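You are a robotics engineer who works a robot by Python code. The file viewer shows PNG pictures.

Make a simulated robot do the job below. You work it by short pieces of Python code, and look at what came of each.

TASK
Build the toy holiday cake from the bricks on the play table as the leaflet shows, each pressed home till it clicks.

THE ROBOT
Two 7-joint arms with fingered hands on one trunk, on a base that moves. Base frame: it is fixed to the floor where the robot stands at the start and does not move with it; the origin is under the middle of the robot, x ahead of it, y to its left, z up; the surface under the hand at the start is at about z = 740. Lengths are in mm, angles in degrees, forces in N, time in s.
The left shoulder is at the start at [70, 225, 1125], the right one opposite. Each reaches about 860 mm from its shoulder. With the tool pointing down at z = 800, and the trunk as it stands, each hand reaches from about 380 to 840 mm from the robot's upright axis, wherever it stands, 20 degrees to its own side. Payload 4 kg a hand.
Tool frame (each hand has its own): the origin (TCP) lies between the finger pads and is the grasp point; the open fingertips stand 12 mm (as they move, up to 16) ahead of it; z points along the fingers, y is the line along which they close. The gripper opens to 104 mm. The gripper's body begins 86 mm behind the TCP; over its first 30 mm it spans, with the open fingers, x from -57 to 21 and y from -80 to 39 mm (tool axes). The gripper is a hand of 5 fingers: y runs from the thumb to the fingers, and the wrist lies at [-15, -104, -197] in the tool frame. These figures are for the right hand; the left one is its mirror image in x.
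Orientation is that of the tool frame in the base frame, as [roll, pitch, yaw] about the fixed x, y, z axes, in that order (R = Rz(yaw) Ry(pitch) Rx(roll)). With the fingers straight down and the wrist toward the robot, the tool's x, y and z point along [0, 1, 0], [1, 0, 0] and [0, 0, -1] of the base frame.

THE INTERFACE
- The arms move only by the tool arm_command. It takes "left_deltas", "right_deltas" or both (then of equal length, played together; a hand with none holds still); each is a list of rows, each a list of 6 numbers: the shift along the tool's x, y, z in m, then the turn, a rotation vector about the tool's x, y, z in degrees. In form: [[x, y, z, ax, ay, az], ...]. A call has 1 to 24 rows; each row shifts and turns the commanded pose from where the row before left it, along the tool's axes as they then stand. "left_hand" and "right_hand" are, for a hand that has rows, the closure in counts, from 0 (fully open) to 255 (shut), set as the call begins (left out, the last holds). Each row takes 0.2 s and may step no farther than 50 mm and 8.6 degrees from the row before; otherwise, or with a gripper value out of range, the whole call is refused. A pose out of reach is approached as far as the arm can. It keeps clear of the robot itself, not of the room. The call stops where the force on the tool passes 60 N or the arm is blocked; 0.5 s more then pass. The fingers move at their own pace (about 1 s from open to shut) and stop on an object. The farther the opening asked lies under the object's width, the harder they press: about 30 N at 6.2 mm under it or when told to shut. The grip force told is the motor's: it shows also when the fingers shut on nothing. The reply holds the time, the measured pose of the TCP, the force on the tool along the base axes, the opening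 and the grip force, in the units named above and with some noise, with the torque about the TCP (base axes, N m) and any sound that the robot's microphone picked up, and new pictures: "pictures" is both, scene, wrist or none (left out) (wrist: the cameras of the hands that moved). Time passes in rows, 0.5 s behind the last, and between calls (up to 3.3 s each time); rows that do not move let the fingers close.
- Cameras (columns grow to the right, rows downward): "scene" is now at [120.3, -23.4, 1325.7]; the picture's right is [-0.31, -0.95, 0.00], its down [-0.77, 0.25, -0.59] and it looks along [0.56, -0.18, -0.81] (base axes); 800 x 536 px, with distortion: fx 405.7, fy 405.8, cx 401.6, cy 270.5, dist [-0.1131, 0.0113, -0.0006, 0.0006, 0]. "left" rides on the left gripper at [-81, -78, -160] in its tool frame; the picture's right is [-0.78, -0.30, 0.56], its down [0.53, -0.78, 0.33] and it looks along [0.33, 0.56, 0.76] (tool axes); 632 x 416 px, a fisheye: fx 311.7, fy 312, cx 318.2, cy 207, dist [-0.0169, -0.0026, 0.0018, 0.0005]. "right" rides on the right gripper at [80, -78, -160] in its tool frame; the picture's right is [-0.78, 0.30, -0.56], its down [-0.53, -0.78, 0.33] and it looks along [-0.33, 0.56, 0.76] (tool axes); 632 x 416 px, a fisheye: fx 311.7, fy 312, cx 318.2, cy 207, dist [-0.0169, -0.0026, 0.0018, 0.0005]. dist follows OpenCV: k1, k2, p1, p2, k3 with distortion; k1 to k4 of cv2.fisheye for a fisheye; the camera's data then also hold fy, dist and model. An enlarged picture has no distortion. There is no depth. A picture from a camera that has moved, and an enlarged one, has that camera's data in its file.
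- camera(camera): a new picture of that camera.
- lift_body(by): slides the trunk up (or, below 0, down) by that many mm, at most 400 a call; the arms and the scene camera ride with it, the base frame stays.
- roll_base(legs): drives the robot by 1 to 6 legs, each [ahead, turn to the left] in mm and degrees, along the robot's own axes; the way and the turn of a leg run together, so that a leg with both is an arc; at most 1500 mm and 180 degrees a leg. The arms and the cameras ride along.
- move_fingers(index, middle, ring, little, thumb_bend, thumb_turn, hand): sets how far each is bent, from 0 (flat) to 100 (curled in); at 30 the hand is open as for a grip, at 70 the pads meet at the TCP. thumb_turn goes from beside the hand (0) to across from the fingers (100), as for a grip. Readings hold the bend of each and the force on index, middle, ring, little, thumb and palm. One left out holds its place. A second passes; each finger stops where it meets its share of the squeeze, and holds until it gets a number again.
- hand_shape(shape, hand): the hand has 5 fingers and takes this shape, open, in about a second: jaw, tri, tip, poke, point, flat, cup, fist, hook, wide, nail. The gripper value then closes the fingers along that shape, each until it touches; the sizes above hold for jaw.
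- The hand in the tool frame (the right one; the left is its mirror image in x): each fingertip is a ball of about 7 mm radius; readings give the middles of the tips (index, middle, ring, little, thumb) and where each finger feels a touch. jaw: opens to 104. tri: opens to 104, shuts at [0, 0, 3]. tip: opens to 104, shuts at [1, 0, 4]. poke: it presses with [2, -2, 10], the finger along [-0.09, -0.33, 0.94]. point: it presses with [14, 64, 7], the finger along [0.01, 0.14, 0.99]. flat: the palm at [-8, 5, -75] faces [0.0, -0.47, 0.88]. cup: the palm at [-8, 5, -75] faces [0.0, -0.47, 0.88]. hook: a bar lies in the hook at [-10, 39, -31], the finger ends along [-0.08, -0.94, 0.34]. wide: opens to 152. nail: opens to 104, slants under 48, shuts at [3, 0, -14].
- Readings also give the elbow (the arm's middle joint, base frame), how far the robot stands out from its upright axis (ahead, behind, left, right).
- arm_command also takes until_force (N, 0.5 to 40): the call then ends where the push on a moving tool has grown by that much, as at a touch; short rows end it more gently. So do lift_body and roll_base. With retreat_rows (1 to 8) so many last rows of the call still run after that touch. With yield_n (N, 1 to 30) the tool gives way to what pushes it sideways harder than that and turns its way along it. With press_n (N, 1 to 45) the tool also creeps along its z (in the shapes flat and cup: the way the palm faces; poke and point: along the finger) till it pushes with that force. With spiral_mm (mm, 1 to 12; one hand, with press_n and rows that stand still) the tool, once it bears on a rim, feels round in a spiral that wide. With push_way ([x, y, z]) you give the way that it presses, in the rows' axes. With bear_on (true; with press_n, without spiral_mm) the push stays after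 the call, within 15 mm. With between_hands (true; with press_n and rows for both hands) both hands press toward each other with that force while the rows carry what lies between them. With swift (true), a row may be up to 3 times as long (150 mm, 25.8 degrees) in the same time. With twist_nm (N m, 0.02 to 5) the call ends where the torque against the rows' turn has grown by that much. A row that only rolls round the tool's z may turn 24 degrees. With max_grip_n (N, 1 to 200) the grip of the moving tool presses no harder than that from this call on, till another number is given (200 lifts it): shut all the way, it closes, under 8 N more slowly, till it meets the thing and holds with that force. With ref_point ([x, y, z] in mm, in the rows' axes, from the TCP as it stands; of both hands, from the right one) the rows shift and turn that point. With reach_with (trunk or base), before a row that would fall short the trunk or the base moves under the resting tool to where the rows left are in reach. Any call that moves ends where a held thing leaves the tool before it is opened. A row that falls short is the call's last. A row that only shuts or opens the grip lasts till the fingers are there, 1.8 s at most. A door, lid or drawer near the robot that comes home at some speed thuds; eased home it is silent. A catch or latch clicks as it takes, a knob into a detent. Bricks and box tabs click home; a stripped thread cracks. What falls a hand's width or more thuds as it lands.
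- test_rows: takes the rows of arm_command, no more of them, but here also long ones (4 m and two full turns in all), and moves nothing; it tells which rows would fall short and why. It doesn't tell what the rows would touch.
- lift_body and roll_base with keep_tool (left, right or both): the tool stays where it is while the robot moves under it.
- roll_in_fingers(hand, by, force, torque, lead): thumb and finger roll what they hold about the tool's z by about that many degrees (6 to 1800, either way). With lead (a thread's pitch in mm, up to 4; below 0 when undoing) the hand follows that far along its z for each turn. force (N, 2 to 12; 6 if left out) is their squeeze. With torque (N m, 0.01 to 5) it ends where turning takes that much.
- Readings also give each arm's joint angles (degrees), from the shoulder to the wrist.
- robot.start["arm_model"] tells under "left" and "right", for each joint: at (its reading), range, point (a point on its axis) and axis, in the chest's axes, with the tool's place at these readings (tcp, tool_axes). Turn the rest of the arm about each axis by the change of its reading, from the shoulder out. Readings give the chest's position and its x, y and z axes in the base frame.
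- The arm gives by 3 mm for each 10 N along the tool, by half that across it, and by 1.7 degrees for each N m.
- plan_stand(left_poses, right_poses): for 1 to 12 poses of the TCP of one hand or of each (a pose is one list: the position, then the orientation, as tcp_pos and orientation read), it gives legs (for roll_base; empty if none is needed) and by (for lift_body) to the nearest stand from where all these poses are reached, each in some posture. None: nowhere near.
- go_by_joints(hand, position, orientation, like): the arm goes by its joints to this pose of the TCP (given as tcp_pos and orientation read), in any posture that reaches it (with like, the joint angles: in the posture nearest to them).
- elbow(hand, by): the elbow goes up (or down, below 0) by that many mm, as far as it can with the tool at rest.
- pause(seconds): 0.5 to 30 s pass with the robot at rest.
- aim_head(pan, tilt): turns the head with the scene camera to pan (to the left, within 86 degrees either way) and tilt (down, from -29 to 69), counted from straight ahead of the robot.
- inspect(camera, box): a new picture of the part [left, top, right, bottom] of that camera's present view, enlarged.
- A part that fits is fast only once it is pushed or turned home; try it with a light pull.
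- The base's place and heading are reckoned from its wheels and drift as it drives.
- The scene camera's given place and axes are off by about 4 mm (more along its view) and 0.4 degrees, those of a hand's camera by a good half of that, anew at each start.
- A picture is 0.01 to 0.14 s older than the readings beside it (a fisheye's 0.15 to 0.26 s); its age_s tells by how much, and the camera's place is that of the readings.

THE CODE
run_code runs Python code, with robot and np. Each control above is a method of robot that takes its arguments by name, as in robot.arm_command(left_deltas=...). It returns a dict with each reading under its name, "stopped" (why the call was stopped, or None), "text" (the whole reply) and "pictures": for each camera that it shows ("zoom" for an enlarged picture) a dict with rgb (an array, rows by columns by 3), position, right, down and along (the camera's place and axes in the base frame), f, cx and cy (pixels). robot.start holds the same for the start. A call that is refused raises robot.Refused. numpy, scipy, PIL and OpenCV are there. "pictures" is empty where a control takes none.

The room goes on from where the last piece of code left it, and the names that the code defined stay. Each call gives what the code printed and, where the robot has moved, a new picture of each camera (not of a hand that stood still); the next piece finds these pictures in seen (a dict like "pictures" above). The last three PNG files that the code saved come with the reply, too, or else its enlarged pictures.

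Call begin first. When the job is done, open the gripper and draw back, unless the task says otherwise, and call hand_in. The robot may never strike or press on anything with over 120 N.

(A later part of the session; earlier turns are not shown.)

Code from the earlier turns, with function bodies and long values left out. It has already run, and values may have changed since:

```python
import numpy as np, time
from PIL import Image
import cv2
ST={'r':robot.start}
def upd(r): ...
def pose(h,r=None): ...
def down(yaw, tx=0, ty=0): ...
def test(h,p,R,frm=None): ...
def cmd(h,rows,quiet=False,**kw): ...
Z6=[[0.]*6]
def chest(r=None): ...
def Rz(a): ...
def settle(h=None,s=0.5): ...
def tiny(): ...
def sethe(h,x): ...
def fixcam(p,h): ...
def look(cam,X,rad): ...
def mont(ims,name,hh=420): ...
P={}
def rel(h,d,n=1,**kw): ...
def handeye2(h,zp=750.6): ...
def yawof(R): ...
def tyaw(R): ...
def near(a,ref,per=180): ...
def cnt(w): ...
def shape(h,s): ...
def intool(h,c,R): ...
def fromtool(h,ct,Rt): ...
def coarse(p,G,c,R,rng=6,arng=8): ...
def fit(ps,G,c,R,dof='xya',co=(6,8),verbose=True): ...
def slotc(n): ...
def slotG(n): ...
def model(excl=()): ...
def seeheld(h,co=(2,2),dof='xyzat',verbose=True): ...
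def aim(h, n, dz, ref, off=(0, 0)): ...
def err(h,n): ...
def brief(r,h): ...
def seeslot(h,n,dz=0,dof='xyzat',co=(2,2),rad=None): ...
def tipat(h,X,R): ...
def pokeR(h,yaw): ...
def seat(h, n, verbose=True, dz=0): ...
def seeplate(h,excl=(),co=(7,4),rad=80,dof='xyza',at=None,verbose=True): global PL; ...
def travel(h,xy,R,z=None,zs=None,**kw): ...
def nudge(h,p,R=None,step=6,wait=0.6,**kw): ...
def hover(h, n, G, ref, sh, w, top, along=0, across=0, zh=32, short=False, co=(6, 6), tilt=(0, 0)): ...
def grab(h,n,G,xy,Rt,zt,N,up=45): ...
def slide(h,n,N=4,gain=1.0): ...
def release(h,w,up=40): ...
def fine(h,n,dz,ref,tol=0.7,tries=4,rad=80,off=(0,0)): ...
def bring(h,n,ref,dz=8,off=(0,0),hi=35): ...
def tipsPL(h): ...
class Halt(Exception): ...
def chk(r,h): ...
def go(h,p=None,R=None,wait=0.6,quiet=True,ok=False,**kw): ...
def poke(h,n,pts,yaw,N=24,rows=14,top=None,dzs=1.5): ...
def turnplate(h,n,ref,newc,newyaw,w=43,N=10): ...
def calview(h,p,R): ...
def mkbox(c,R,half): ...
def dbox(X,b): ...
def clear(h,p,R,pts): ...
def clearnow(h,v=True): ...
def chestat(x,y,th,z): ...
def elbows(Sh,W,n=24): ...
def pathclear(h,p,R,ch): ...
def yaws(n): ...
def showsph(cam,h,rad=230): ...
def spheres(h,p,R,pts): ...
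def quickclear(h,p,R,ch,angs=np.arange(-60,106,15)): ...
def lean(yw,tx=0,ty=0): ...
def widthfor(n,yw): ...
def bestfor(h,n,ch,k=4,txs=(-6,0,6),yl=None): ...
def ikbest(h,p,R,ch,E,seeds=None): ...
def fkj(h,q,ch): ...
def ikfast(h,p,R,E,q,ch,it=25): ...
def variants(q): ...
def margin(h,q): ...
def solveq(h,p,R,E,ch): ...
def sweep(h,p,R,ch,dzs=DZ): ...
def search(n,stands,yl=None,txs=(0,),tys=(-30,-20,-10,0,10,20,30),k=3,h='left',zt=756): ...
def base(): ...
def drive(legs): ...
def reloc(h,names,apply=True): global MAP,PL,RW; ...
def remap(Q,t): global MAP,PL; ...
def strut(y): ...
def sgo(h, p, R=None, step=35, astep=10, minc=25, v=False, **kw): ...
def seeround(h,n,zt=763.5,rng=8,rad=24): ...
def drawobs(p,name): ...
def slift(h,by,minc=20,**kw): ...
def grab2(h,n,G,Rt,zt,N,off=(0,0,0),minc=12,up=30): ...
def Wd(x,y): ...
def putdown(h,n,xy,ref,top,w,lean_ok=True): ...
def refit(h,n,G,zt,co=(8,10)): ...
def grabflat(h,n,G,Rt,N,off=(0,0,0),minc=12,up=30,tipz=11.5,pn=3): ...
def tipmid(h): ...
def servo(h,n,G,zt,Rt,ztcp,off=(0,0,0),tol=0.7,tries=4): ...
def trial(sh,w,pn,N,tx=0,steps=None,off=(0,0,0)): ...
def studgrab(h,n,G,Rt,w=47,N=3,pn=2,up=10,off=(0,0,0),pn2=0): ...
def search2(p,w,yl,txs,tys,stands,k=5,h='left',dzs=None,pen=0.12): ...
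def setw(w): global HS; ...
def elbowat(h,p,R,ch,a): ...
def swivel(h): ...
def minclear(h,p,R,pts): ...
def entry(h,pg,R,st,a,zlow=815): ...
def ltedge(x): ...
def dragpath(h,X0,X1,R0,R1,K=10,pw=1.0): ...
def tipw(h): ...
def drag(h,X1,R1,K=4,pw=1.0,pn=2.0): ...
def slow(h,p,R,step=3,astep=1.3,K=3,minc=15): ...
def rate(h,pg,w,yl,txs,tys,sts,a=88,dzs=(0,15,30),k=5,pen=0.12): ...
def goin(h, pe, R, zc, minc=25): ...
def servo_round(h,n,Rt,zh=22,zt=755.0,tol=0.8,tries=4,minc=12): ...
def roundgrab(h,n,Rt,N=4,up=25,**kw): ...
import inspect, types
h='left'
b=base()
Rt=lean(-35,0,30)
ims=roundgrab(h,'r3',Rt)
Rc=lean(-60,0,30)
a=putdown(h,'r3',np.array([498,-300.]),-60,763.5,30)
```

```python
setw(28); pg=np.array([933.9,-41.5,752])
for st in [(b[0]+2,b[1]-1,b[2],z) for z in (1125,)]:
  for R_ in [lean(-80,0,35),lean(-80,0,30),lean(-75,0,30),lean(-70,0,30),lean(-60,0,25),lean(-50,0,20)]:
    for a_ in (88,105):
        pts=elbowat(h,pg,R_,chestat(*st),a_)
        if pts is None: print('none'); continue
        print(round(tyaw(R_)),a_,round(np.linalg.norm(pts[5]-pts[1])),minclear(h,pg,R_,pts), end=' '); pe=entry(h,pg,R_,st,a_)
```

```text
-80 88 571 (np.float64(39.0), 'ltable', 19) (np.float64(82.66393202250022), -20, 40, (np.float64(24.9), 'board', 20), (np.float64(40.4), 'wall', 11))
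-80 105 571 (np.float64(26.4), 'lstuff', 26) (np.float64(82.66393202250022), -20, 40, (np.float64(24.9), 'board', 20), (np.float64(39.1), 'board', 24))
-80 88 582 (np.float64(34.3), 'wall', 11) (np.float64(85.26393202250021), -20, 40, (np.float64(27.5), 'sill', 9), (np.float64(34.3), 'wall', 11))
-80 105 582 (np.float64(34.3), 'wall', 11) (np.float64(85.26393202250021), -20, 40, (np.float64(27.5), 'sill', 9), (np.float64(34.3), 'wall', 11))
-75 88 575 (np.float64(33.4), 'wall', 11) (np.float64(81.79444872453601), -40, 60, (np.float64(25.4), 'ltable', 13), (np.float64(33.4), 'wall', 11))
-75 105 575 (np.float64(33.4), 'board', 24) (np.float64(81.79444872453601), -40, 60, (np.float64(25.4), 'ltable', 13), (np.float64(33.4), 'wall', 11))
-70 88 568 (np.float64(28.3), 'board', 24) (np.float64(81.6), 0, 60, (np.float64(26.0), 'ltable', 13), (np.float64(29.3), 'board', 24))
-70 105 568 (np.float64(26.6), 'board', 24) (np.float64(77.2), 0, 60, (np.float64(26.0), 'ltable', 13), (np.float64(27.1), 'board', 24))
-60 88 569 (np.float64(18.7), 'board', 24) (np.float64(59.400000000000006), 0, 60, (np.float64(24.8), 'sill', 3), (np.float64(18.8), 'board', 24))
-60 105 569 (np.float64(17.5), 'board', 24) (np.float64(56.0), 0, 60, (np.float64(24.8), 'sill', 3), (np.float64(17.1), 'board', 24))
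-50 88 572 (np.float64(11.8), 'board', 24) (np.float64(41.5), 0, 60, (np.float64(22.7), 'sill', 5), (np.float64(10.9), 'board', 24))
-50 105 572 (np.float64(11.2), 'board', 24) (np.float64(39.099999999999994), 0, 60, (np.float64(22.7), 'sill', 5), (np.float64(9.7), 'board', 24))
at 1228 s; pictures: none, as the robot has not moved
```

```python
Rt=lean(-80,0,30); pe=np.array([912,2,815.])
cmd(h,Z6,grip=cnt(28),quiet=True)
pm,Rm=pose(h)
go(h,[pm[0],pm[1],900],Rm,step=25,wait=0)
sgo(h,[540,-230,1010],lean(-65,0,15),step=90,astep=20)
sgo(h,[660,-140,1100],lean(-70,0,20),step=90,astep=15)
sgo(h,[pe[0],pe[1],1090],Rt,step=60); print('swivel',swivel(h), chest()[0])
p,R=pose(h); ch=chest()
for a_ in (70,80,88,95,106):
    pts=elbowat(h,p,R,ch,a_); print(a_,min(minclear(h,p+[0,0,dz],R,pts+[0,0,dz]) for dz in range(0,-290,-20)), pts[3])
```

```text
least 68 clear [('stR', 105, 0), ('board', 107, 0), ('stL', 168, 1)] q [25.0, 47.3, -63.2, 130.5, 11.8, -70.1, 29.9] elbow [482.5, 161.7, 1191.7]
least 78 clear [('board', 83, 0), ('stL', 154, 1), ('stR', 210, 0)] q [36.6, 69.8, -53.1, 128.4, 42.3, -55.3, 10.4] elbow [495.9, 235.2, 1306.4]
least 57 clear [('wall', 57, 11), ('sill', 62, 0), ('dough', 139, 23)] q [47.3, 63.6, -49.7, 69.2, 95.6, -42.1, -75.3] elbow [526.8, 204.0, 1302.9]
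swivel 100.0 [ 125.8 -171.6 1401.9]
70 (np.float64(29.9), 'sill', 9) [ 547.66  202.61 1385.77]
80 (np.float64(29.9), 'sill', 9) [ 539.61  208.82 1358.8 ]
88 (np.float64(29.9), 'sill', 9) [ 533.61  210.25 1336.57]
95 (np.float64(29.9), 'sill', 9) [ 528.77  208.9  1317.02]
106 (np.float64(29.9), 'sill', 9) [ 522.12  201.91 1286.82]
at 1242 s; pictures: scene, left
```

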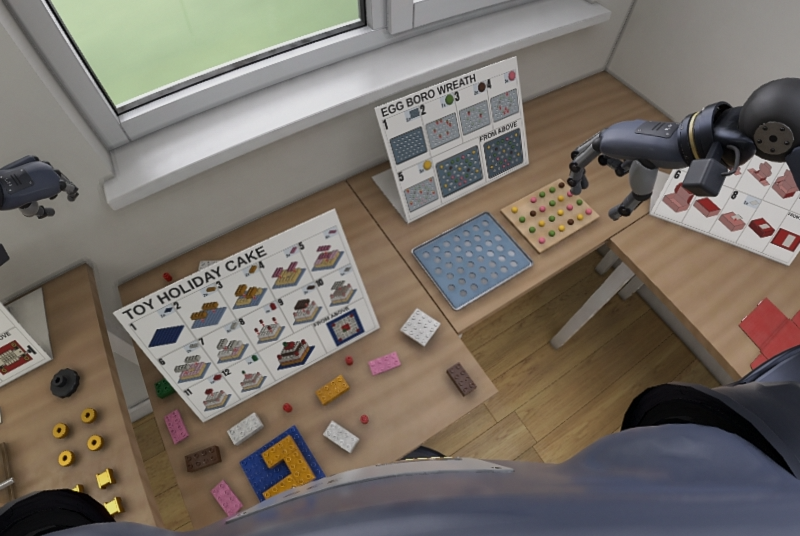

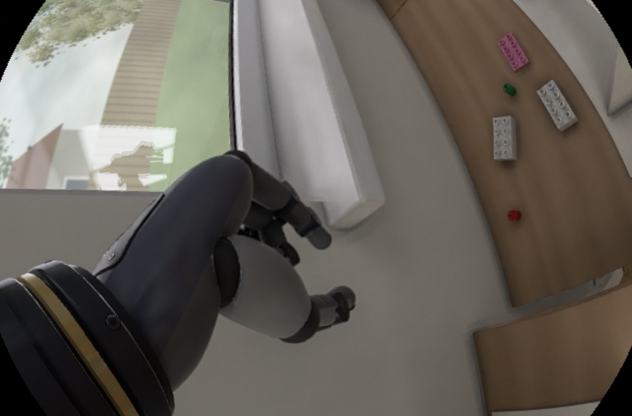

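```python
slift(h,-275,minc=18,until_force=8)
a=seeround(h,'r2'); mont([a],'m.png'); print(pose(h)[0])
```

```text
sweep least (30, 'sill', 9, -132)
chest z 1126.6 clear [('ltable', 36, 14), ('lstuff', 57, 17), ('wall', 57, 11)] q [48.2, 63.9, -51.1, 69.1, 96.3, -41.8, -75.4] elbow [527.2, 205.5, 1030.2]
r2 [931.53 -43.52 763.5 ] fit [933.83 -42.12 763.5 ] [0. 0. 0.] {'n': 26, 'studs': 1, 'mad': 0.03, 'r': 2.88, 'sc': 0.5}
[914.4   2.9 814.4]
at 1260 s; pictures: scene, right, left, m.png
```

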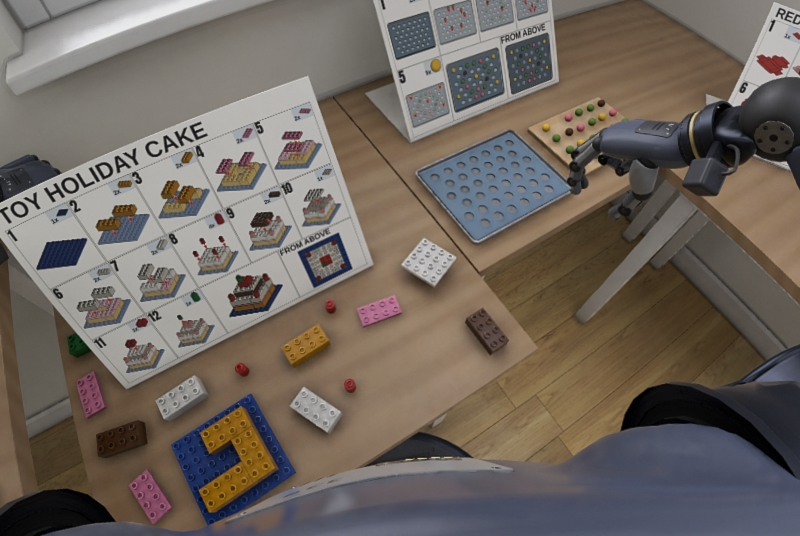

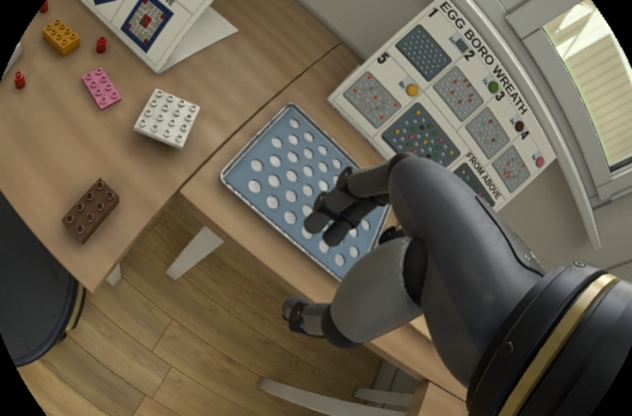

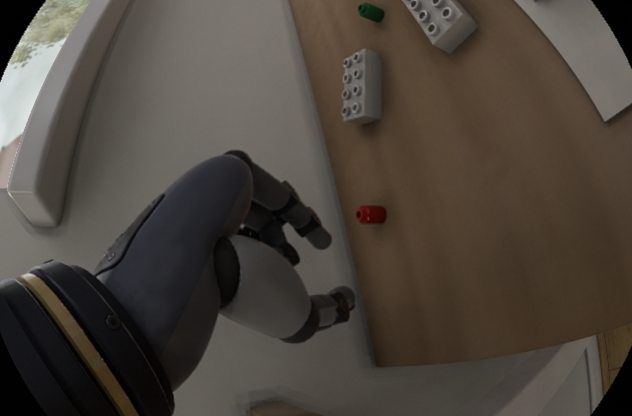

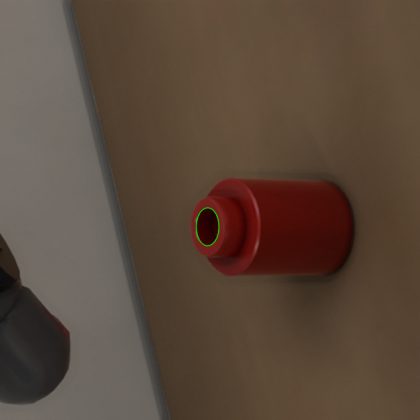

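```python
ims=roundgrab(h,'r2',Rt); mont(list(ims),'m.png')
```

```text
fit [933.82 -42.12 763.5 ] [0. 0. 0.] {'n': 26, 'studs': 1, 'mad': 0.02, 'r': 2.89, 'sc': 0.5}
least 37 clear [('wall', 37, 11), ('board', 38, 24), ('lstuff', 51, 26)] q [50.4, 54.6, -52.8, 61.1, 91.6, -40.4, -75.2] elbow [546.5, 164.2, 1005.4]
fit [933.71 -42.64 763.5 ] [0. 0. 0.] {'n': 26, 'studs': 1, 'mad': 0.04, 'r': 2.91, 'sc': 0.5}
fit [932.8 -41.7 763.5] [0. 0. 0.] {'n': 26, 'studs': 1, 'mad': 0.03, 'r': 2.89, 'sc': 0.5}
fit [931.17 -42.7  763.5 ] [0. 0. 0.] {'n': 26, 'studs': 1, 'mad': 0.03, 'r': 2.85, 'sc': 0.5}
off [-0.79  0.44  0.77]
clear [('lstuff', 37, 26), ('wall', 39, 11), ('board', 40, 24)] q [47.8, 53.4, -51.6, 59.3, 93.4, -38.6, -79.2] elbow [541.3, 158.9, 995.3]
fit [933.87 -42.01 763.5 ] [0. 0. 0.] {'n': 26, 'studs': 1, 'mad': 0.05, 'r': 2.87, 'sc': 0.5}
low off [ 3.01 -1.16  0.  ]
l t=1273.4 p=[932.0, -42.6, 757.5] F=[0.0, -0.5, 0.6] w=10.2 gf=4.3 ff=[4.4, 0.1, 0.0, 0.0, 4.4, 0.1] {'left_mean force': [-0.13, -0.2, -0.07], 'left_touch': [[-1.7, 5.0, 3.7], None, None, None, [0.4, -10.2, 3.1]], 'stops so far': 2}
l t=1276.9 p=[931.3, -41.6, 781.0] F=[0.0, -1.0, 0.3] w=8.0 gf=4.6 ff=[4.0, 0.1, 0.0, 0.0, 4.1, 0.0] {'left_mean force': [0.04, -0.01, 0.06], 'left_touch': [[-0.8, 5.8, 5.1], None, None, None, [-1.2, -9.0, 3.0]], 'stops so far': 2}
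clear [('wall', 37, 11), ('board', 40, 24), ('lstuff', 51, 26)] q [49.8, 54.7, -51.5, 61.2, 91.9, -40.9, -76.5] elbow [545.0, 162.0, 1004.7]
held in tool [ 3.74 -2.01 -4.77] rpy [0. 0. 0.] (1, 0.09)
at 1277 s; pictures: scene, left, m.png
```

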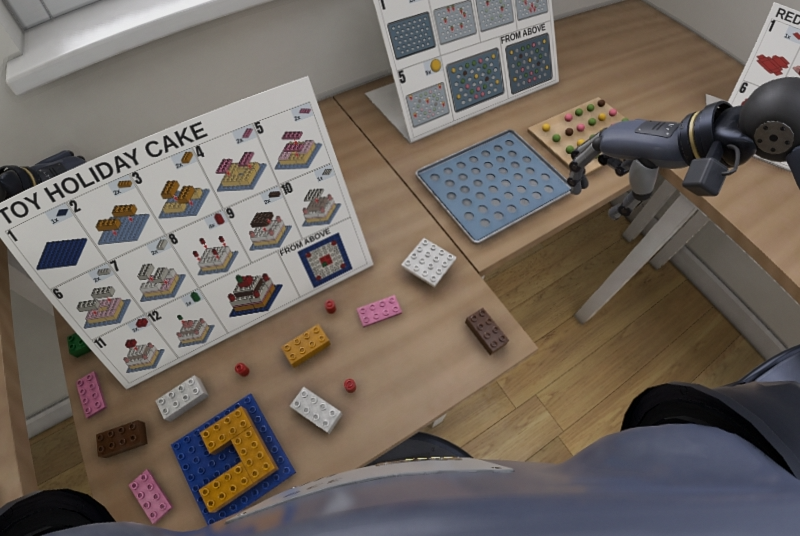

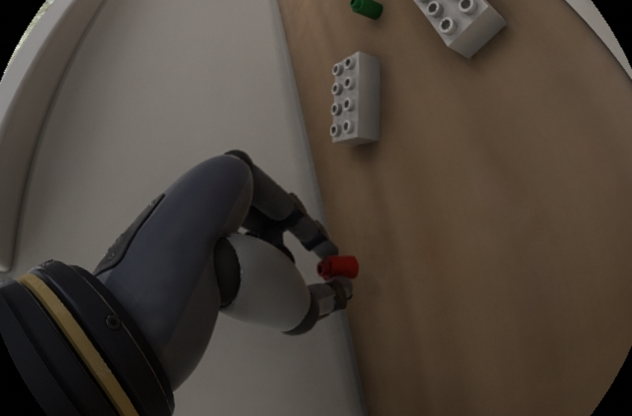

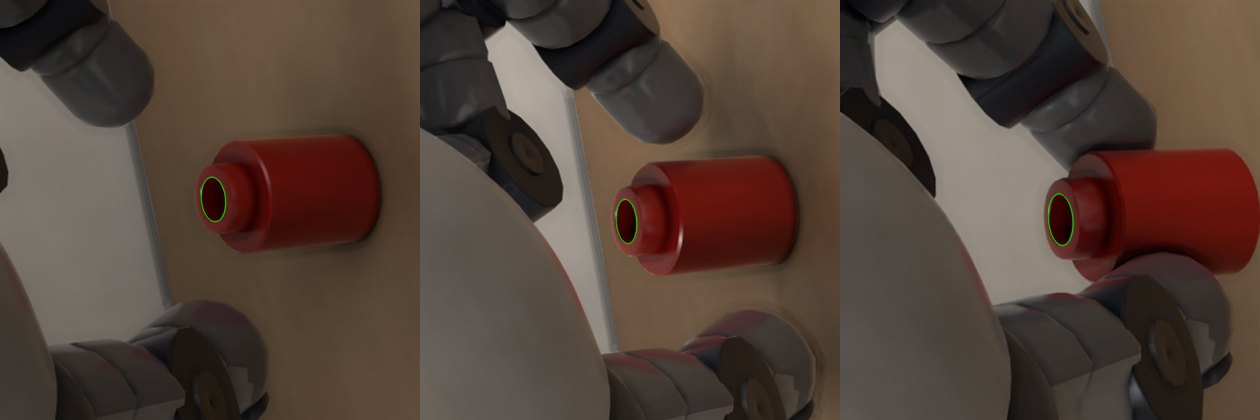

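```python
for k in range(3):
    settle(s=2); brief(ST['r'],h)
a=seeheld(h,co=(4,0),dof='xy'); mont([a],'m.png')
```

```text
l t=1278.9 p=[931.3, -41.6, 781.0] F=[0.1, 0.4, 0.0] w=9.4 gf=3.9 ff=[4.6, 0.0, 0.0, 0.0, 4.7, 0.0] {'left_mean force': [0.18, -0.1, 0.17], 'left_touch': [[-0.9, 6.0, 3.6], None, None, None, [0.1, -9.5, 2.5]], 'stops so far': 2}
l t=1280.9 p=[931.3, -41.6, 781.0] F=[0.2, -0.1, 0.2] w=8.7 gf=4.1 ff=[4.2, 0.1, 0.0, 0.0, 4.2, 0.0] {'left_mean force': [-0.08, 0.02, 0.0], 'left_touch': [[-0.8, 4.5, 3.1], None, None, None, [0.3, -10.7, 2.7]], 'stops so far': 2}
l t=1282.9 p=[931.3, -41.6, 781.0] F=[1.3, 0.5, 0.4] w=9.3 gf=4.3 ff=[4.6, 0.1, 0.1, 0.0, 4.6, 0.0] {'left_mean force': [0.01, 0.11, -0.15], 'left_touch': [[-0.9, 5.0, 3.4], None, None, None, [-1.5, -9.7, 2.7]], 'stops so far': 2}
held in tool [ 4.14 -2.77 -4.54] rpy [0. 0. 0.] (1, 0.05)
at 1283 s; pictures: scene, m.png
```

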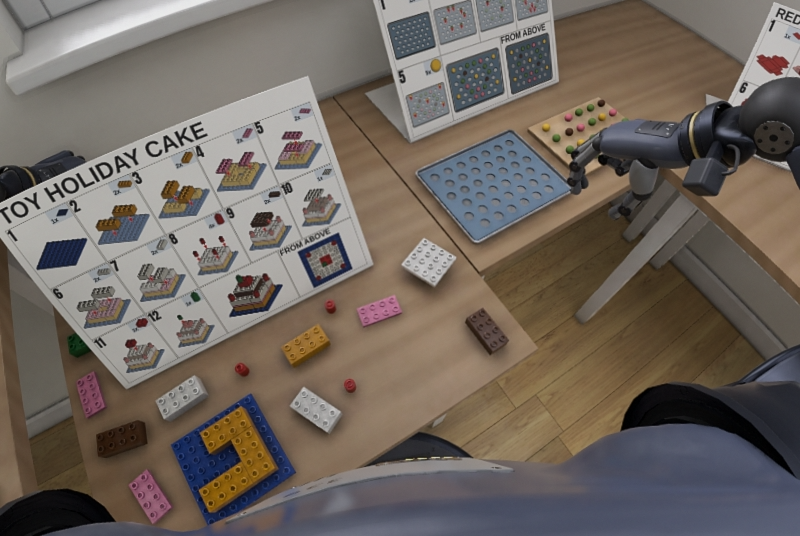

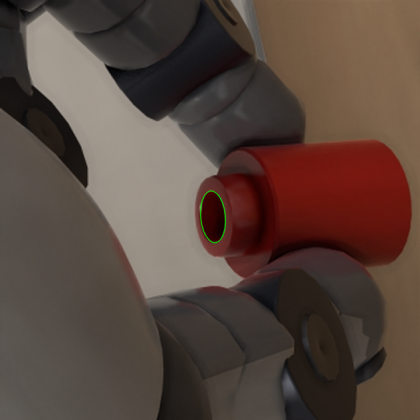

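```python
setw(10)
sgo(h,[912,2,815],Rt,step=20,minc=15)
slift(h,275,minc=15,until_force=8)
sgo(h,[800,-70,1085],lean(-72,0,30),step=60)
Rc=lean(-60,0,30)
sgo(h,[600,-220,1070],Rc,step=70)
sgo(h,[530,-210,930],Rc,step=70)
a=putdown(h,'r2',np.array([502,-188.]),-55,763.5,30); print(P['r2'][0]); mont([a],'m.png')
```

```text
least 38 clear [('ltable', 38, 14), ('lstuff', 57, 17), ('lstuff2', 58, 29)] q [48.0, 64.3, -51.5, 69.9, 96.3, -41.4, -74.8] elbow [525.2, 209.6, 1033.4]
sweep least (31, 'board', 20, 92)
chest z 1399.4 clear [('wall', 58, 11), ('sill', 67, 0), ('dough', 138, 22)] q [48.1, 64.3, -51.6, 69.7, 96.3, -41.4, -74.9] elbow [525.4, 209.0, 1302.7]
least 76 clear [('board', 106, 1), ('sill', 130, 0), ('wall', 164, 11)] q [40.2, 71.8, -54.8, 104.5, 53.9, -37.9, -16.5] elbow [495.7, 240.5, 1317.9]
least 52 clear [('board', 90, 0), ('stR', 149, 0), ('stL', 186, 1)] q [31.1, 43.2, -60.4, 132.3, 5.9, -86.5, 24.0] elbow [502.2, 132.0, 1192.1]
least 80 clear [('board', 80, 0), ('stR', 88, 3), ('stL', 143, 1)] q [16.2, 39.9, -72.6, 119.6, -18.8, -74.0, 36.6] elbow [443.3, 142.2, 1149.2]
least 104 clear [('board', 104, 0), ('stR', 118, 3), ('stL', 144, 1)] q [11.0, 40.0, -72.7, 122.7, -24.3, -79.7, 40.7] elbow [421.7, 156.6, 1143.6]
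least 40 clear [('board', 40, 0), ('stR', 118, 8), ('stL', 153, 11)] q [8.5, 31.5, -75.9, 94.2, -34.3, -63.1, 54.1] elbow [394.6, 117.7, 1115.9]
held in tool [ 4.63 -2.8  -4.26] rpy [-0.03  0.2  25.2 ] (1, 0.06)
l t=1326.9 p=[500.7, -189.8, 757.0] F=[0.5, 0.2, 1.7] w=9.1 gf=3.4 ff=[4.4, 0.1, 0.0, 0.0, 4.6, 0.1] STOP=stopped in row 16 (left hand): the force on the tool changed by as much as was asked; the  {'left_touch': [[-0.7, 5.2, 4.0], None, None, None, [-0.1, -9.5, 3.2]], 'stops so far': 2}
put at [ 500.61 -186.47  763.03]
fit [ 499.68 -187.92  763.5 ] [0. 0. 0.] {'n': 26, 'studs': 1, 'mad': 0.02, 'r': 2.91, 'sc': 0.5}
[ 499.68 -187.92  763.5 ]
at 1331 s; pictures: scene, right, left, m.png
```

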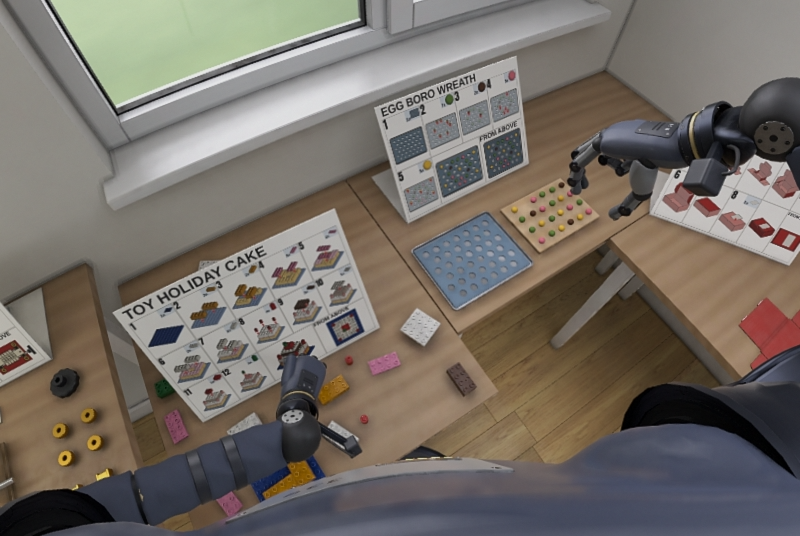

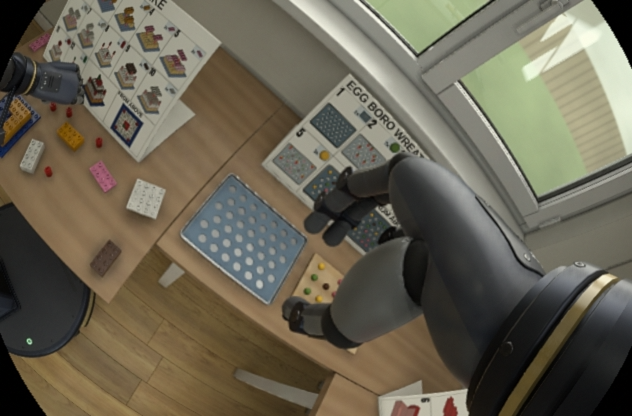

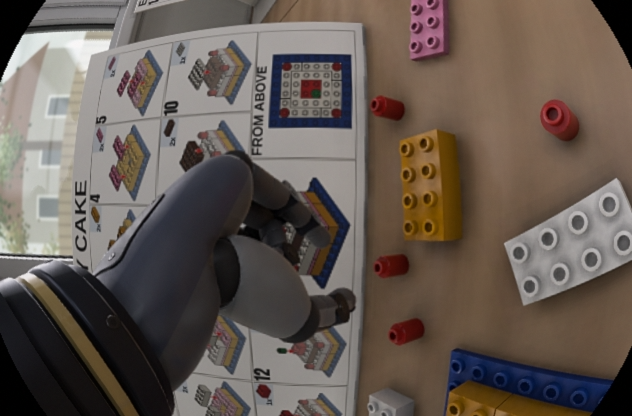

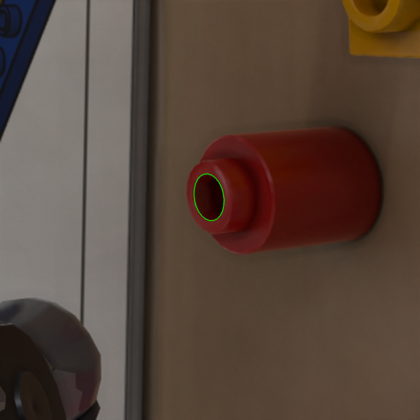

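```python
import time; t0=time.time()
stands=[(124,-172,th,z) for th in (-50,-65,-80,-90) for z in (1080,1130,1180)]
for n,w,zt in [('w4',43,759.3),('w3',43,759.3)]:
    y0=yawof(P[n][1]); print(n,y0)
    search2(np.r_[P[n][0][:2],zt],43,[y0+90,y0-90],(0,),(-30,-20,-10,0,10,20,30),stands,k=4)
    print(' long'); search2(np.r_[P[n][0][:2],zt],76,[y0,y0-180],(0,),(-30,-20,-10,0,10,20,30),stands,k=4)
    print(time.time()-t0)
```

```text
w4 85.22557521163776
 long
(124, -172, -65, 1130) -95/0/-20 e-20 hand 18(sill19) arm 40 [[112, 64, 141, 64, -128, -78, -128], [112, 64, 141, 64, 52, 78, 52]]
(124, -172, -65, 1080) -95/0/-20 e-10 hand 18(sill19) arm 36 [[134, 64, 129, 69, -138, -76, -123], [134, 64, 129, 69, 42, 76, 57], [-46, 116, -51, 69, -138, -76, -123], [-46, 116, -51, 69, 42, 76, 57]]
(124, -172, -80, 1180) -95/0/-20 e-20 hand 18(sill19) arm 36 [[32, 89, -140, 50, -132, -80, -128], [32, 89, -140, 50, 48, 80, 52]]
(124, -172, -80, 1130) -95/0/-20 e-10 hand 18(sill19) arm 36 [[18, 99, -117, 58, -142, -78, -126], [18, 99, -117, 58, 38, 78, 54]]
0.5241844654083252
w3 57.64514910604724
(124, -172, -80, 1180) -32/0/20 e-20 hand 3(sill3) arm 10 [[131, 70, 123, 90, 148, 35, 3], [-49, 110, -57, 90, 148, 35, 3]]
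(124, -172, -65, 1180) -32/0/20 e0 hand 3(sill3) arm 9 [[-57, 119, -30, 92, -12, -28, 153]]
(124, -172, -90, 1180) -32/0/20 e-30 hand 3(sill3) arm 8 [[148, 79, 96, 87, -40, -39, -165], [148, 79, 96, 87, 140, 39, 15], [-32, 101, -84, 87, -40, -39, -165], [-32, 101, -84, 87, 140, 39, 15]]
(124, -172, -80, 1130) -32/0/20 e-20 hand 3(sill3) arm 7 [[143, 64, 111, 96, 144, 34, 7], [-37, 116, -69, 96, 144, 34, 7]]
 long
(124, -172, -80, 1180) 58/0/-10 e-10 hand 6(sill20) arm 29 [[128, 68, 135, 87, -111, 22, -4], [-52, 112, -45, 87, -111, 22, -4]]
(124, -172, -90, 1180) 58/0/-10 e-10 hand 6(sill20) arm 27 [[-11, 103, -88, 85, -115, 20, -4]]
(124, -172, -65, 1180) 58/0/-10 e20 hand 6(sill20) arm 27 [[-60, 114, -10, 86, 69, -44, 160], [-60, 114, -10, 86, -111, 44, -20]]
(124, -172, -80, 1130) 58/0/-10 e-10 hand 6(sill20) arm 26 [[141, 62, 123, 93, -106, 21, -9], [-39, 118, -57, 93, -106, 21, -9]]
0.8255970478057861
at 1331 s; pictures: none, as the robot has not moved
```

```python
stands=[(124,-172,th,z) for th in (-10,-25,-40,-55,-70) for z in (1050,1100,1150,1200)]
TY=(-40,-30,-20,-10,0,10,20,30,40,50,60)
for n,w,zt in [('w4',43,759.3),('w3',43,759.3)]:
    y0=yawof(P[n][1]); print(n,y0)
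    for yw,w in [(y0+90,43),(y0-90,43),(y0,76),(y0-180,76)]:
        print(' w',w); search2(np.r_[P[n][0][:2],zt],w,[yw],(0,),TY,stands,k=4,dzs=(0,8,15,22,30),pen=0.1)
```

```text
w4 85.22557521163776
 w 43
(124, -172, -70, 1100) 175/0/40 e-10 hand 20(stL3) arm 24 [[127, 77, 134, 54, -154, -96, 136], [127, 77, 134, 54, 26, 96, -44], [-53, 103, -46, 54, -154, -96, 136], [-53, 103, -46, 54, 26, 96, -44]]
(124, -172, -70, 1050) 175/0/-30 e-10 hand 18(sill19) arm 27 [[-59, 130, -35, 70, -11, 82, 20]]
(124, -172, -70, 1200) 175/0/-30 e40 hand 18(sill19) arm 26 [[59, 72, -115, 48, 122, -91, -140], [59, 72, -115, 48, -58, 91, 40]]
(124, -172, -70, 1150) 175/0/-30 e40 hand 18(sill19) arm 26 [[86, 77, -140, 58, 124, -92, -138], [86, 77, -140, 58, -56, 92, 42]]
 w 43
 w 76
(124, -172, -70, 1150) 85/0/20 e10 hand 35(wall20) arm 48 [[-57, 118, -21, 78, 127, -63, 126], [-57, 118, -21, 78, -53, 63, -54]]
(124, -172, -70, 1100) 85/0/20 e10 hand 35(wall20) arm 43 [[-43, 122, -32, 83, 129, -65, 125], [-43, 122, -32, 83, -51, 65, -55]]
(124, -172, -70, 1050) 85/0/20 e10 hand 35(wall20) arm 35 [[146, 54, 141, 87, 130, -68, 122], [146, 54, 141, 87, -50, 68, -58], [-34, 126, -39, 87, 130, -68, 122], [-34, 126, -39, 87, -50, 68, -58]]
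(124, -172, -70, 1200) 85/0/20 e50 hand 35(wall20) arm 30 [[51, 85, -98, 72, 92, -85, 135], [51, 85, -98, 72, -88, 85, -45]]
 w 76
(124, -172, -70, 1150) -95/0/-20 e-10 hand 25(sill19) arm 40 [[-58, 104, -41, 60, -139, -74, -125], [-58, 104, -41, 60, 41, 74, 55], [122, 76, 139, 60, -139, -74, -125], [122, 76, 139, 60, 41, 74, 55]]
(124, -172, -70, 1100) -95/0/-20 e-10 hand 25(sill19) arm 39 [[141, 71, 120, 66, -140, -76, -125], [141, 71, 120, 66, 40, 76, 55], [-39, 109, -60, 66, -140, -76, -125], [-39, 109, -60, 66, 40, 76, 55]]
(124, -172, -70, 1200) -95/0/-20 e10 hand 25(sill19) arm 36 [[59, 87, -140, 51, 21, 69, 64]]
(124, -172, -70, 1050) -95/0/-20 e-10 hand 25(sill19) arm 31 [[151, 65, 111, 71, -140, -78, -123], [151, 65, 111, 71, 40, 78, 57], [-29, 115, -69, 71, -140, -78, -123], [-29, 115, -69, 71, 40, 78, 57]]
w3 57.64514910604724
 w 43
 w 43
(124, -172, -70, 1150) -32/0/-10 e-20 hand 37(wall8) arm 35 [[126, 67, 128, 79, 98, 45, 63], [126, 67, 128, 79, -82, -45, -117], [-54, 113, -52, 79, 98, 45, 63], [-54, 113, -52, 79, -82, -45, -117]]
(124, -172, -70, 1200) -32/0/-10 e0 hand 37(wall8) arm 34 [[137, 80, 133, 72, 85, 32, 60], [137, 80, 133, 72, -95, -32, -120], [-43, 100, -47, 72, 85, 32, 60], [-43, 100, -47, 72, -95, -32, -120]]
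(124, -172, -70, 1100) -32/0/-10 e-20 hand 37(wall8) arm 30 [[137, 61, 116, 84, 94, 46, 66], [137, 61, 116, 84, -86, -46, -114], [-43, 119, -64, 84, 94, 46, 66], [-43, 119, -64, 84, -86, -46, -114]]
(124, -172, -55, 1150) -32/0/0 e0 hand 44(wall8) arm 28 [[-59, 127, -26, 85, -69, -22, -142], [-59, 127, -26, 85, 111, 22, 38]]
 w 76
(124, -172, -70, 1150) 58/0/0 e0 hand 14(sill20) arm 45 [[-56, 123, -29, 83, 101, -34, 138], [-56, 123, -29, 83, -79, 34, -42]]
(124, -172, -70, 1200) 58/0/-10 e20 hand 17(sill20) arm 28 [[-57, 106, -15, 84, 65, -43, 162], [-57, 106, -15, 84, -115, 43, -18]]
(124, -172, -70, 1100) 58/0/-10 e0 hand 17(sill20) arm 23 [[139, 53, 138, 95, 82, -29, 160], [139, 53, 138, 95, -98, 29, -20], [-41, 127, -42, 95, 82, -29, 160], [-41, 127, -42, 95, -98, 29, -20]]
(124, -172, -55, 1100) 58/0/0 e10 hand 14(sill20) arm 32 [[-59, 138, -12, 82, 105, -46, 132], [-59, 138, -12, 82, -75, 46, -48]]
 w 76
(124, -172, -70, 1150) -122/0/30 e-20 hand 40(sill19) arm 38 [[112, 75, 140, 60, 70, 73, -8]]
(124, -172, -70, 1100) -122/0/30 e-20 hand 40(sill19) arm 34 [[132, 70, 120, 66, 69, 75, -8], [-48, 110, -60, 66, 69, 75, -8]]
(124, -172, -70, 1200) -122/0/30 e10 hand 40(sill19) arm 30 [[2, 88, -83, 51, 41, 61, 1]]
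(124, -172, -55, 1100) -122/0/30 e0 hand 40(sill19) arm 28 [[-58, 120, -29, 67, 55, 61, 1]]
at 1331 s; pictures: none, as the robot has not moved
```

```python
stL_=[(124,-172,th,z) for th in (-55,-65,-75,-85) for z in (1050,1100,1150,1200)]
stR_=[(124,-172,th,z) for th in (45,55,65,75,85) for z in (1050,1100,1150,1200)]
y0=yawof(P['p4'][1]); print(y0)
for hh,sts in (('left',stL_),('right',stR_)):
    print(hh,'p4 across')
    search2(np.r_[P['p4'][0][:2],738],43,[y0+90,y0-90],(0,),(-15,-10,0,10,15),sts,k=4,h=hh,dzs=(0,8,15,22,30),pen=0.5)
    print(hh,'p4 turned')
    search2(np.r_[P['p4'][0][:2],738],43,list(range(-180,180,15)),(0,),(0,),sts[::3],k=10,h=hh,dzs=(0,8,15,22,30),pen=0.5)
    print(hh,'g')
    search2(np.r_[P['g'][0][:2],752],28,list(range(-180,180,15)),(0,),(-20,-10,0,10,20),sts[::3],k=6,h=hh,dzs=(0,8,15,22,30),pen=0.2)
```

```text
79.42934512510607
left p4 across
(124, -172, -85, 1050) 169/0/-15 e-10 hand 13(sill19) arm 24 [[131, 60, 132, 67, -2, 80, 7], [-49, 120, -48, 67, -2, 80, 7]]
(124, -172, -85, 1100) 169/0/-15 e-30 hand 13(sill19) arm 24 [[105, 57, 138, 62, 18, 79, -3]]
(124, -172, -75, 1050) 169/0/-15 e0 hand 13(sill19) arm 23 [[-57, 126, -27, 65, -8, 82, 15]]
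(124, -172, -85, 1200) 169/0/-15 e40 hand 13(sill19) arm 22 [[19, 80, -74, 45, 130, -86, -154], [19, 80, -74, 45, -50, 86, 26]]
left p4 turned
(124, -172, -85, 1200) -120/0/0 e0 hand 36(sill19) arm 45 [[17, 92, -108, 62, -145, -59, -151], [17, 92, -108, 62, 35, 59, 29]]
(124, -172, -75, 1100) -120/0/0 e-10 hand 36(sill19) arm 41 [[134, 63, 129, 78, -133, -63, -154], [134, 63, 129, 78, 47, 63, 26], [-46, 117, -51, 78, -133, -63, -154], [-46, 117, -51, 78, 47, 63, 26]]
(124, -172, -85, 1200) -105/0/0 e-10 hand 36(boar20) arm 39 [[-36, 95, -63, 69, -124, -56, -154], [-36, 95, -63, 69, 56, 56, 26], [144, 85, 117, 69, -124, -56, -154], [144, 85, 117, 69, 56, 56, 26]]
(124, -172, -65, 1150) -105/0/0 e10 hand 36(boar20) arm 36 [[-57, 114, -21, 78, -140, -44, -140], [-57, 114, -21, 78, 40, 44, 40]]
(124, -172, -75, 1100) 120/0/0 e10 hand 37(sill20) arm 35 [[-56, 123, -20, 76, 144, -68, 164], [-56, 123, -20, 76, -36, 68, -16]]
(124, -172, -75, 1100) -105/0/0 e-10 hand 36(boar20) arm 35 [[139, 62, 124, 84, -122, -57, -151], [139, 62, 124, 84, 58, 57, 29], [-41, 118, -56, 84, -122, -57, -151], [-41, 118, -56, 84, 58, 57, 29]]
(124, -172, -65, 1150) -120/0/0 e30 hand 36(sill19) arm 34 [[-60, 104, -2, 71, 4, 49, 53]]
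(124, -172, -85, 1200) 120/0/0 e40 hand 37(sill20) arm 34 [[13, 87, -68, 65, -69, 77, -7]]
(124, -172, -75, 1100) 135/0/0 e10 hand 28(sill19) arm 43 [[-58, 121, -19, 71, -27, 73, -11]]
(124, -172, -85, 1200) 135/0/0 e30 hand 28(sill19) arm 43 [[63, 85, -126, 58, -51, 75, -5]]
left g
(124, -172, -65, 1150) -90/0/0 e0 hand 40(sill19) arm 48 [[-55, 114, -32, 74, -126, -48, -138], [-55, 114, -32, 74, 54, 48, 42]]
(124, -172, -85, 1200) -90/0/0 e-20 hand 40(sill19) arm 46 [[-29, 92, -79, 61, 68, 62, 34], [-29, 92, -79, 61, -112, -62, -146], [151, 88, 101, 61, 68, 62, 34], [151, 88, 101, 61, -112, -62, -146]]
(124, -172, -75, 1100) -90/0/0 e-10 hand 40(sill19) arm 43 [[150, 66, 112, 78, -120, -57, -142], [150, 66, 112, 78, 60, 57, 38], [-30, 114, -68, 78, -120, -57, -142], [-30, 114, -68, 78, 60, 57, 38]]
(124, -172, -85, 1200) -105/0/10 e-20 hand 40(stL20) arm 45 [[-22, 93, -86, 63, 68, 63, 14], [-22, 93, -86, 63, -112, -63, -166], [158, 87, 94, 63, 68, 63, 14], [158, 87, 94, 63, -112, -63, -166]]
(124, -172, -65, 1150) -105/0/10 e0 hand 40(stL20) arm 44 [[-54, 115, -34, 76, -125, -49, -158], [-54, 115, -34, 76, 55, 49, 22]]
(124, -172, -65, 1150) -75/0/-10 e0 hand 37(sill19) arm 45 [[-57, 113, -31, 71, -125, -49, -121], [-57, 113, -31, 71, 55, 49, 59]]
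right p4 across
right p4 turned
(124, -172, 85, 1150) -135/0/0 e0 hand 36(sill20) arm 42 [[3, 101, -93, 70, 148, -61, 153], [3, 101, -93, 70, -32, 61, -27]]
(124, -172, 65, 1100) -135/0/0 e10 hand 36(sill20) arm 40 [[-49, 119, -27, 77, 144, -67, 163], [-49, 119, -27, 77, -36, 67, -17]]
(124, -172, 55, 1150) 105/0/0 e10 hand 46(sill19) arm 39 [[-56, 110, -23, 72, -151, -53, -142], [-56, 110, -23, 72, 29, 53, 38]]
(124, -172, 75, 1200) -120/0/0 e20 hand 38(sill20) arm 38 [[-50, 96, -23, 72, 118, -62, 164], [-50, 96, -23, 72, -62, 62, -16]]
(124, -172, 65, 1100) 105/0/0 e-10 hand 46(sill19) arm 37 [[144, 67, 119, 77, -133, -64, -154], [144, 67, 119, 77, 47, 64, 26], [-36, 113, -61, 77, -133, -64, -154], [-36, 113, -61, 77, 47, 64, 26]]
(124, -172, 85, 1150) -120/0/0 e0 hand 38(sill20) arm 34 [[-3, 103, -86, 78, 137, -53, 151], [-3, 103, -86, 78, -43, 53, -29]]
(124, -172, 65, 1100) -120/0/0 e10 hand 38(sill20) arm 33 [[-47, 121, -28, 84, 134, -61, 159], [-47, 121, -28, 84, -46, 61, -21]]
(124, -172, 65, 1100) 120/0/0 e0 hand 26(sill19) arm 42 [[150, 70, 121, 71, -152, -66, -153], [150, 70, 121, 71, 28, 66, 27], [-30, 110, -59, 71, -152, -66, -153], [-30, 110, -59, 71, 28, 66, 27]]
(124, -172, 75, 1200) 120/0/0 e-10 hand 26(sill19) arm 42 [[6, 89, -105, 53, -144, -70, -160], [6, 89, -105, 53, 36, 70, 20]]
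(124, -172, 75, 1050) -135/0/0 e0 hand 36(sill20) arm 32 [[154, 60, 119, 82, 152, -65, 153], [154, 60, 119, 82, -28, 65, -27], [-26, 120, -61, 82, 152, -65, 153], [-26, 120, -61, 82, -28, 65, -27]]
right g
(124, -172, 75, 1200) 75/0/0 e-10 hand 40(boar20) arm 47 [[-27, 97, -72, 69, 68, 51, 36], [-27, 97, -72, 69, -112, -51, -144], [153, 83, 108, 69, 68, 51, 36], [153, 83, 108, 69, -112, -51, -144]]
(124, -172, 55, 1150) 75/0/0 e0 hand 40(boar20) arm 45 [[-59, 121, -27, 78, -116, -42, -138], [-59, 121, -27, 78, 64, 42, 42]]
(124, -172, 75, 1200) 60/0/10 e-10 hand 46(boar20) arm 46 [[-23, 95, -76, 67, 69, 52, 53], [-23, 95, -76, 67, -111, -52, -127], [157, 85, 104, 67, 69, 52, 53], [157, 85, 104, 67, -111, -52, -127]]
(124, -172, 75, 1200) 90/0/-10 e-10 hand 40(stR20) arm 44 [[-25, 97, -74, 71, 68, 52, 16], [-25, 97, -74, 71, -112, -52, -164], [155, 83, 106, 71, 68, 52, 16], [155, 83, 106, 71, -112, -52, -164]]
(124, -172, 65, 1100) 75/0/0 e-10 hand 40(boar20) arm 41 [[141, 61, 122, 84, 69, 51, 39], [141, 61, 122, 84, -111, -51, -141], [-39, 119, -58, 84, 69, 51, 39], [-39, 119, -58, 84, -111, -51, -141]]
(124, -172, 55, 1150) 60/0/10 e10 hand 46(boar20) arm 43 [[-55, 114, -23, 76, -127, -37, -116], [-55, 114, -23, 76, 53, 37, 64]]
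at 1331 s; pictures: none, as the robot has not moved
```

```python
pm,Rm=pose(h); go(h,[pm[0]-10,pm[1],900],Rm,step=25,wait=0)
sgo(h,[520,-160,980],down(-40),step=90,astep=15)
ims=[]
for pan,tilt in [(-45,45),(-86,40),(86,45)]:
    r=upd(robot.aim_head(pan=pan,tilt=tilt)); ims.append(r['pictures']['scene']['rgb'])
Image.fromarray(np.concatenate(ims[:2],1)).save('m.png')
print(ST['r']['right_elbow'],ST['r']['right_joint angles'],ST['r']['stands out'])
```

```text
least 103 clear [('board', 108, 0), ('stL', 126, 0), ('stR', 148, 2)] q [9.2, 58.0, -55.5, 133.3, 6.5, -63.6, 58.2] elbow [440.7, 226.7, 1215.6]
[-63.9, -688.9, 1336.2] [-27.2, 76.6, 32.5, 131.6, 81.1, -64.5, 4.5] [465.0, 270.0, 569.0, 623.0]
at 1341 s; pictures: scene, left, m.png
```

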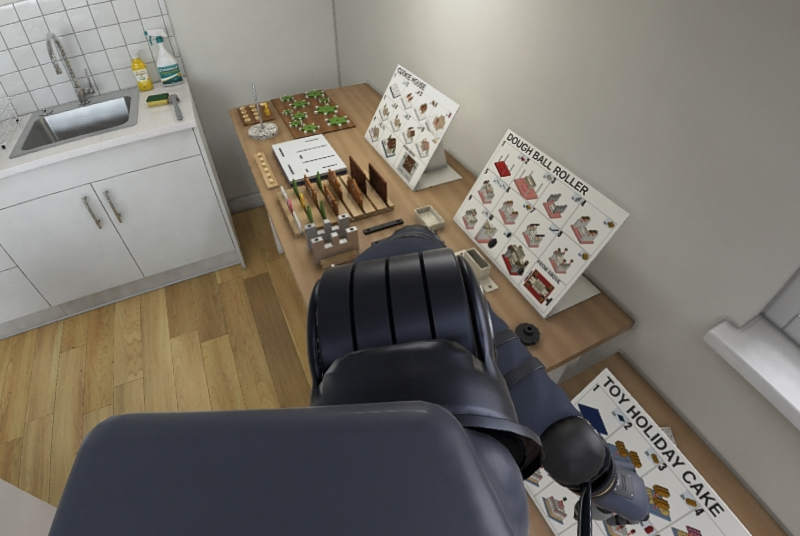

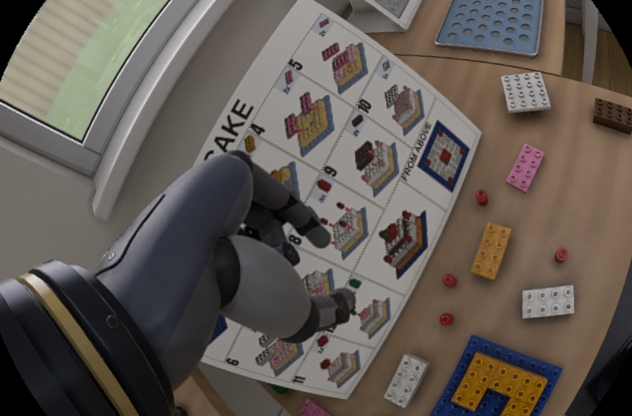

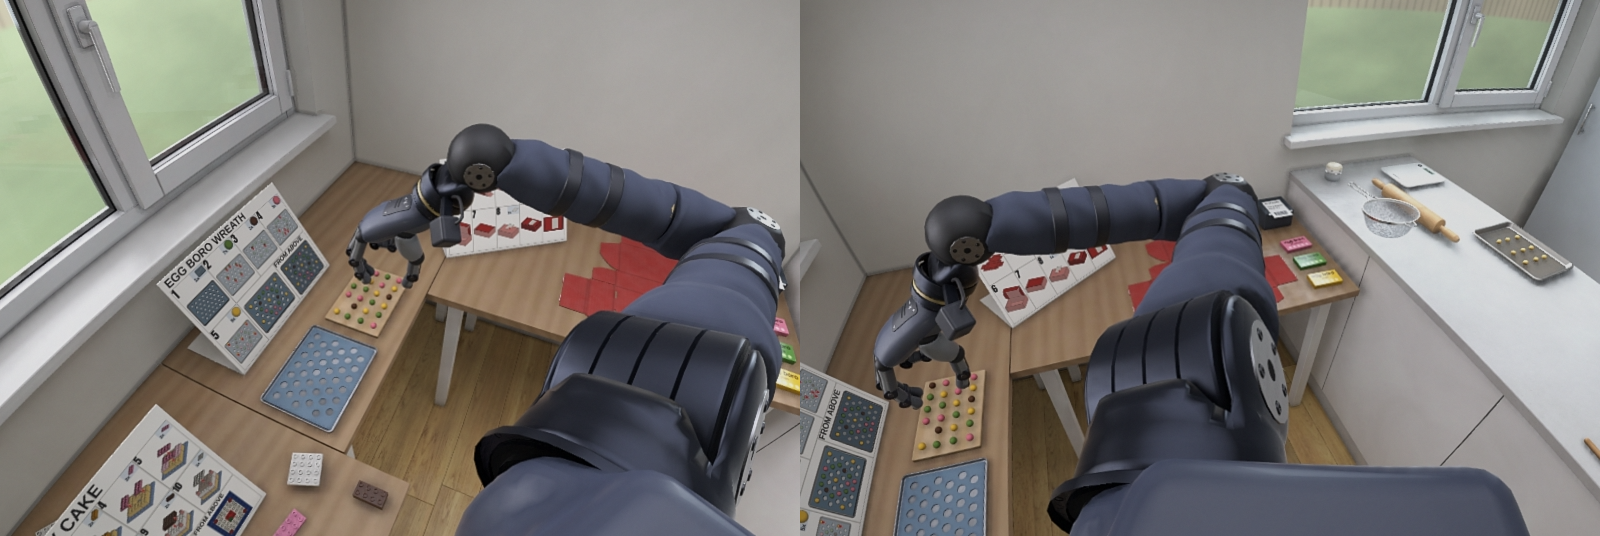

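```python
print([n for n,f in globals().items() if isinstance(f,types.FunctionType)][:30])
r=upd(robot.aim_head(pan=-86,tilt=40)); pic=r['pictures']['scene']
def bp(pic,u,v,z):
    K=np.array([[pic['f'],0,pic['cx']],[0,pic.get('fy',pic['f']),pic['cy']],[0,0,1]])
    xy=cv2.undistortPoints(np.array([[[u,v]]],float),K,np.array(pic['dist'],float)).ravel()
    d=np.array(pic['along'])+xy[0]*np.array(pic['right'])+xy[1]*np.array(pic['down']); o=np.array(pic['position'])
    return o+d*(z-o[2])/d[2]
for u,v,z in [(490,172,900),(600,275,900),(797,470,900),(560,293,740),(212,378,740),(400,335,740),(560,293,800),(212,378,800),(540,430,0),(500,432,0)]:
    print(u,v,bp(pic,u,v,z))
```

```text
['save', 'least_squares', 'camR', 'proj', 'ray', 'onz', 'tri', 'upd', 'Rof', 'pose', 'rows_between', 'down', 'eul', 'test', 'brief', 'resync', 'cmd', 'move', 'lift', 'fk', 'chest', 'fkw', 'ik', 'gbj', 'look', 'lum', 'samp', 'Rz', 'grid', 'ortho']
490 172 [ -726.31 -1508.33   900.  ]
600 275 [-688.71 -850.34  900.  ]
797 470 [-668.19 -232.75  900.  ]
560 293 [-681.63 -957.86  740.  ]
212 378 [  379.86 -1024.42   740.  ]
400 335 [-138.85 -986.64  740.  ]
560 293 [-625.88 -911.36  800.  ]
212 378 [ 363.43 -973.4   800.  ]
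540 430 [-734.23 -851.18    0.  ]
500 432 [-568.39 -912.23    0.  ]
at 1344 s; pictures: scene
```

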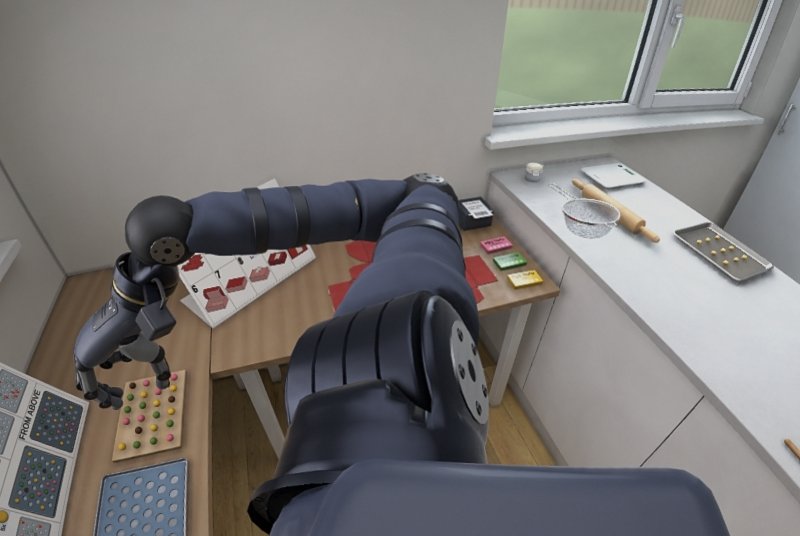

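```python
robot.aim_head(pan=55,tilt=55)
drive([(0,-50)]); settle(); print(pose(h)[0],tyaw(pose(h)[1]))
```

```text
base [124.2, -173.4, -40.7] stopped in leg 1: the robot was blocked (the scanner: something stands in the base's way); the commanded pose is now the measured one None chest [124.4, -172.8, 1402.3] out [465.0, 270.0, 569.0, 623.0]
Traceback (most recent call last):
  File "code138", line 2, in <module>
    drive([(0,-50)]); settle(); print(pose(h)[0],tyaw(pose(h)[1]))
    ~~~~~^^^^^^^^^^^
  File "code62", line 8, in drive
    if r['stopped']: raise Halt(r['stopped'])
                     ^^^^^^^^^^^^^^^^^^^^^^^^
Halt: stopped in leg 1: the robot was blocked (the scanner: something stands in the base's way); the commanded pose is now the measured one
at 1351 s; pictures: scene, right, left
```

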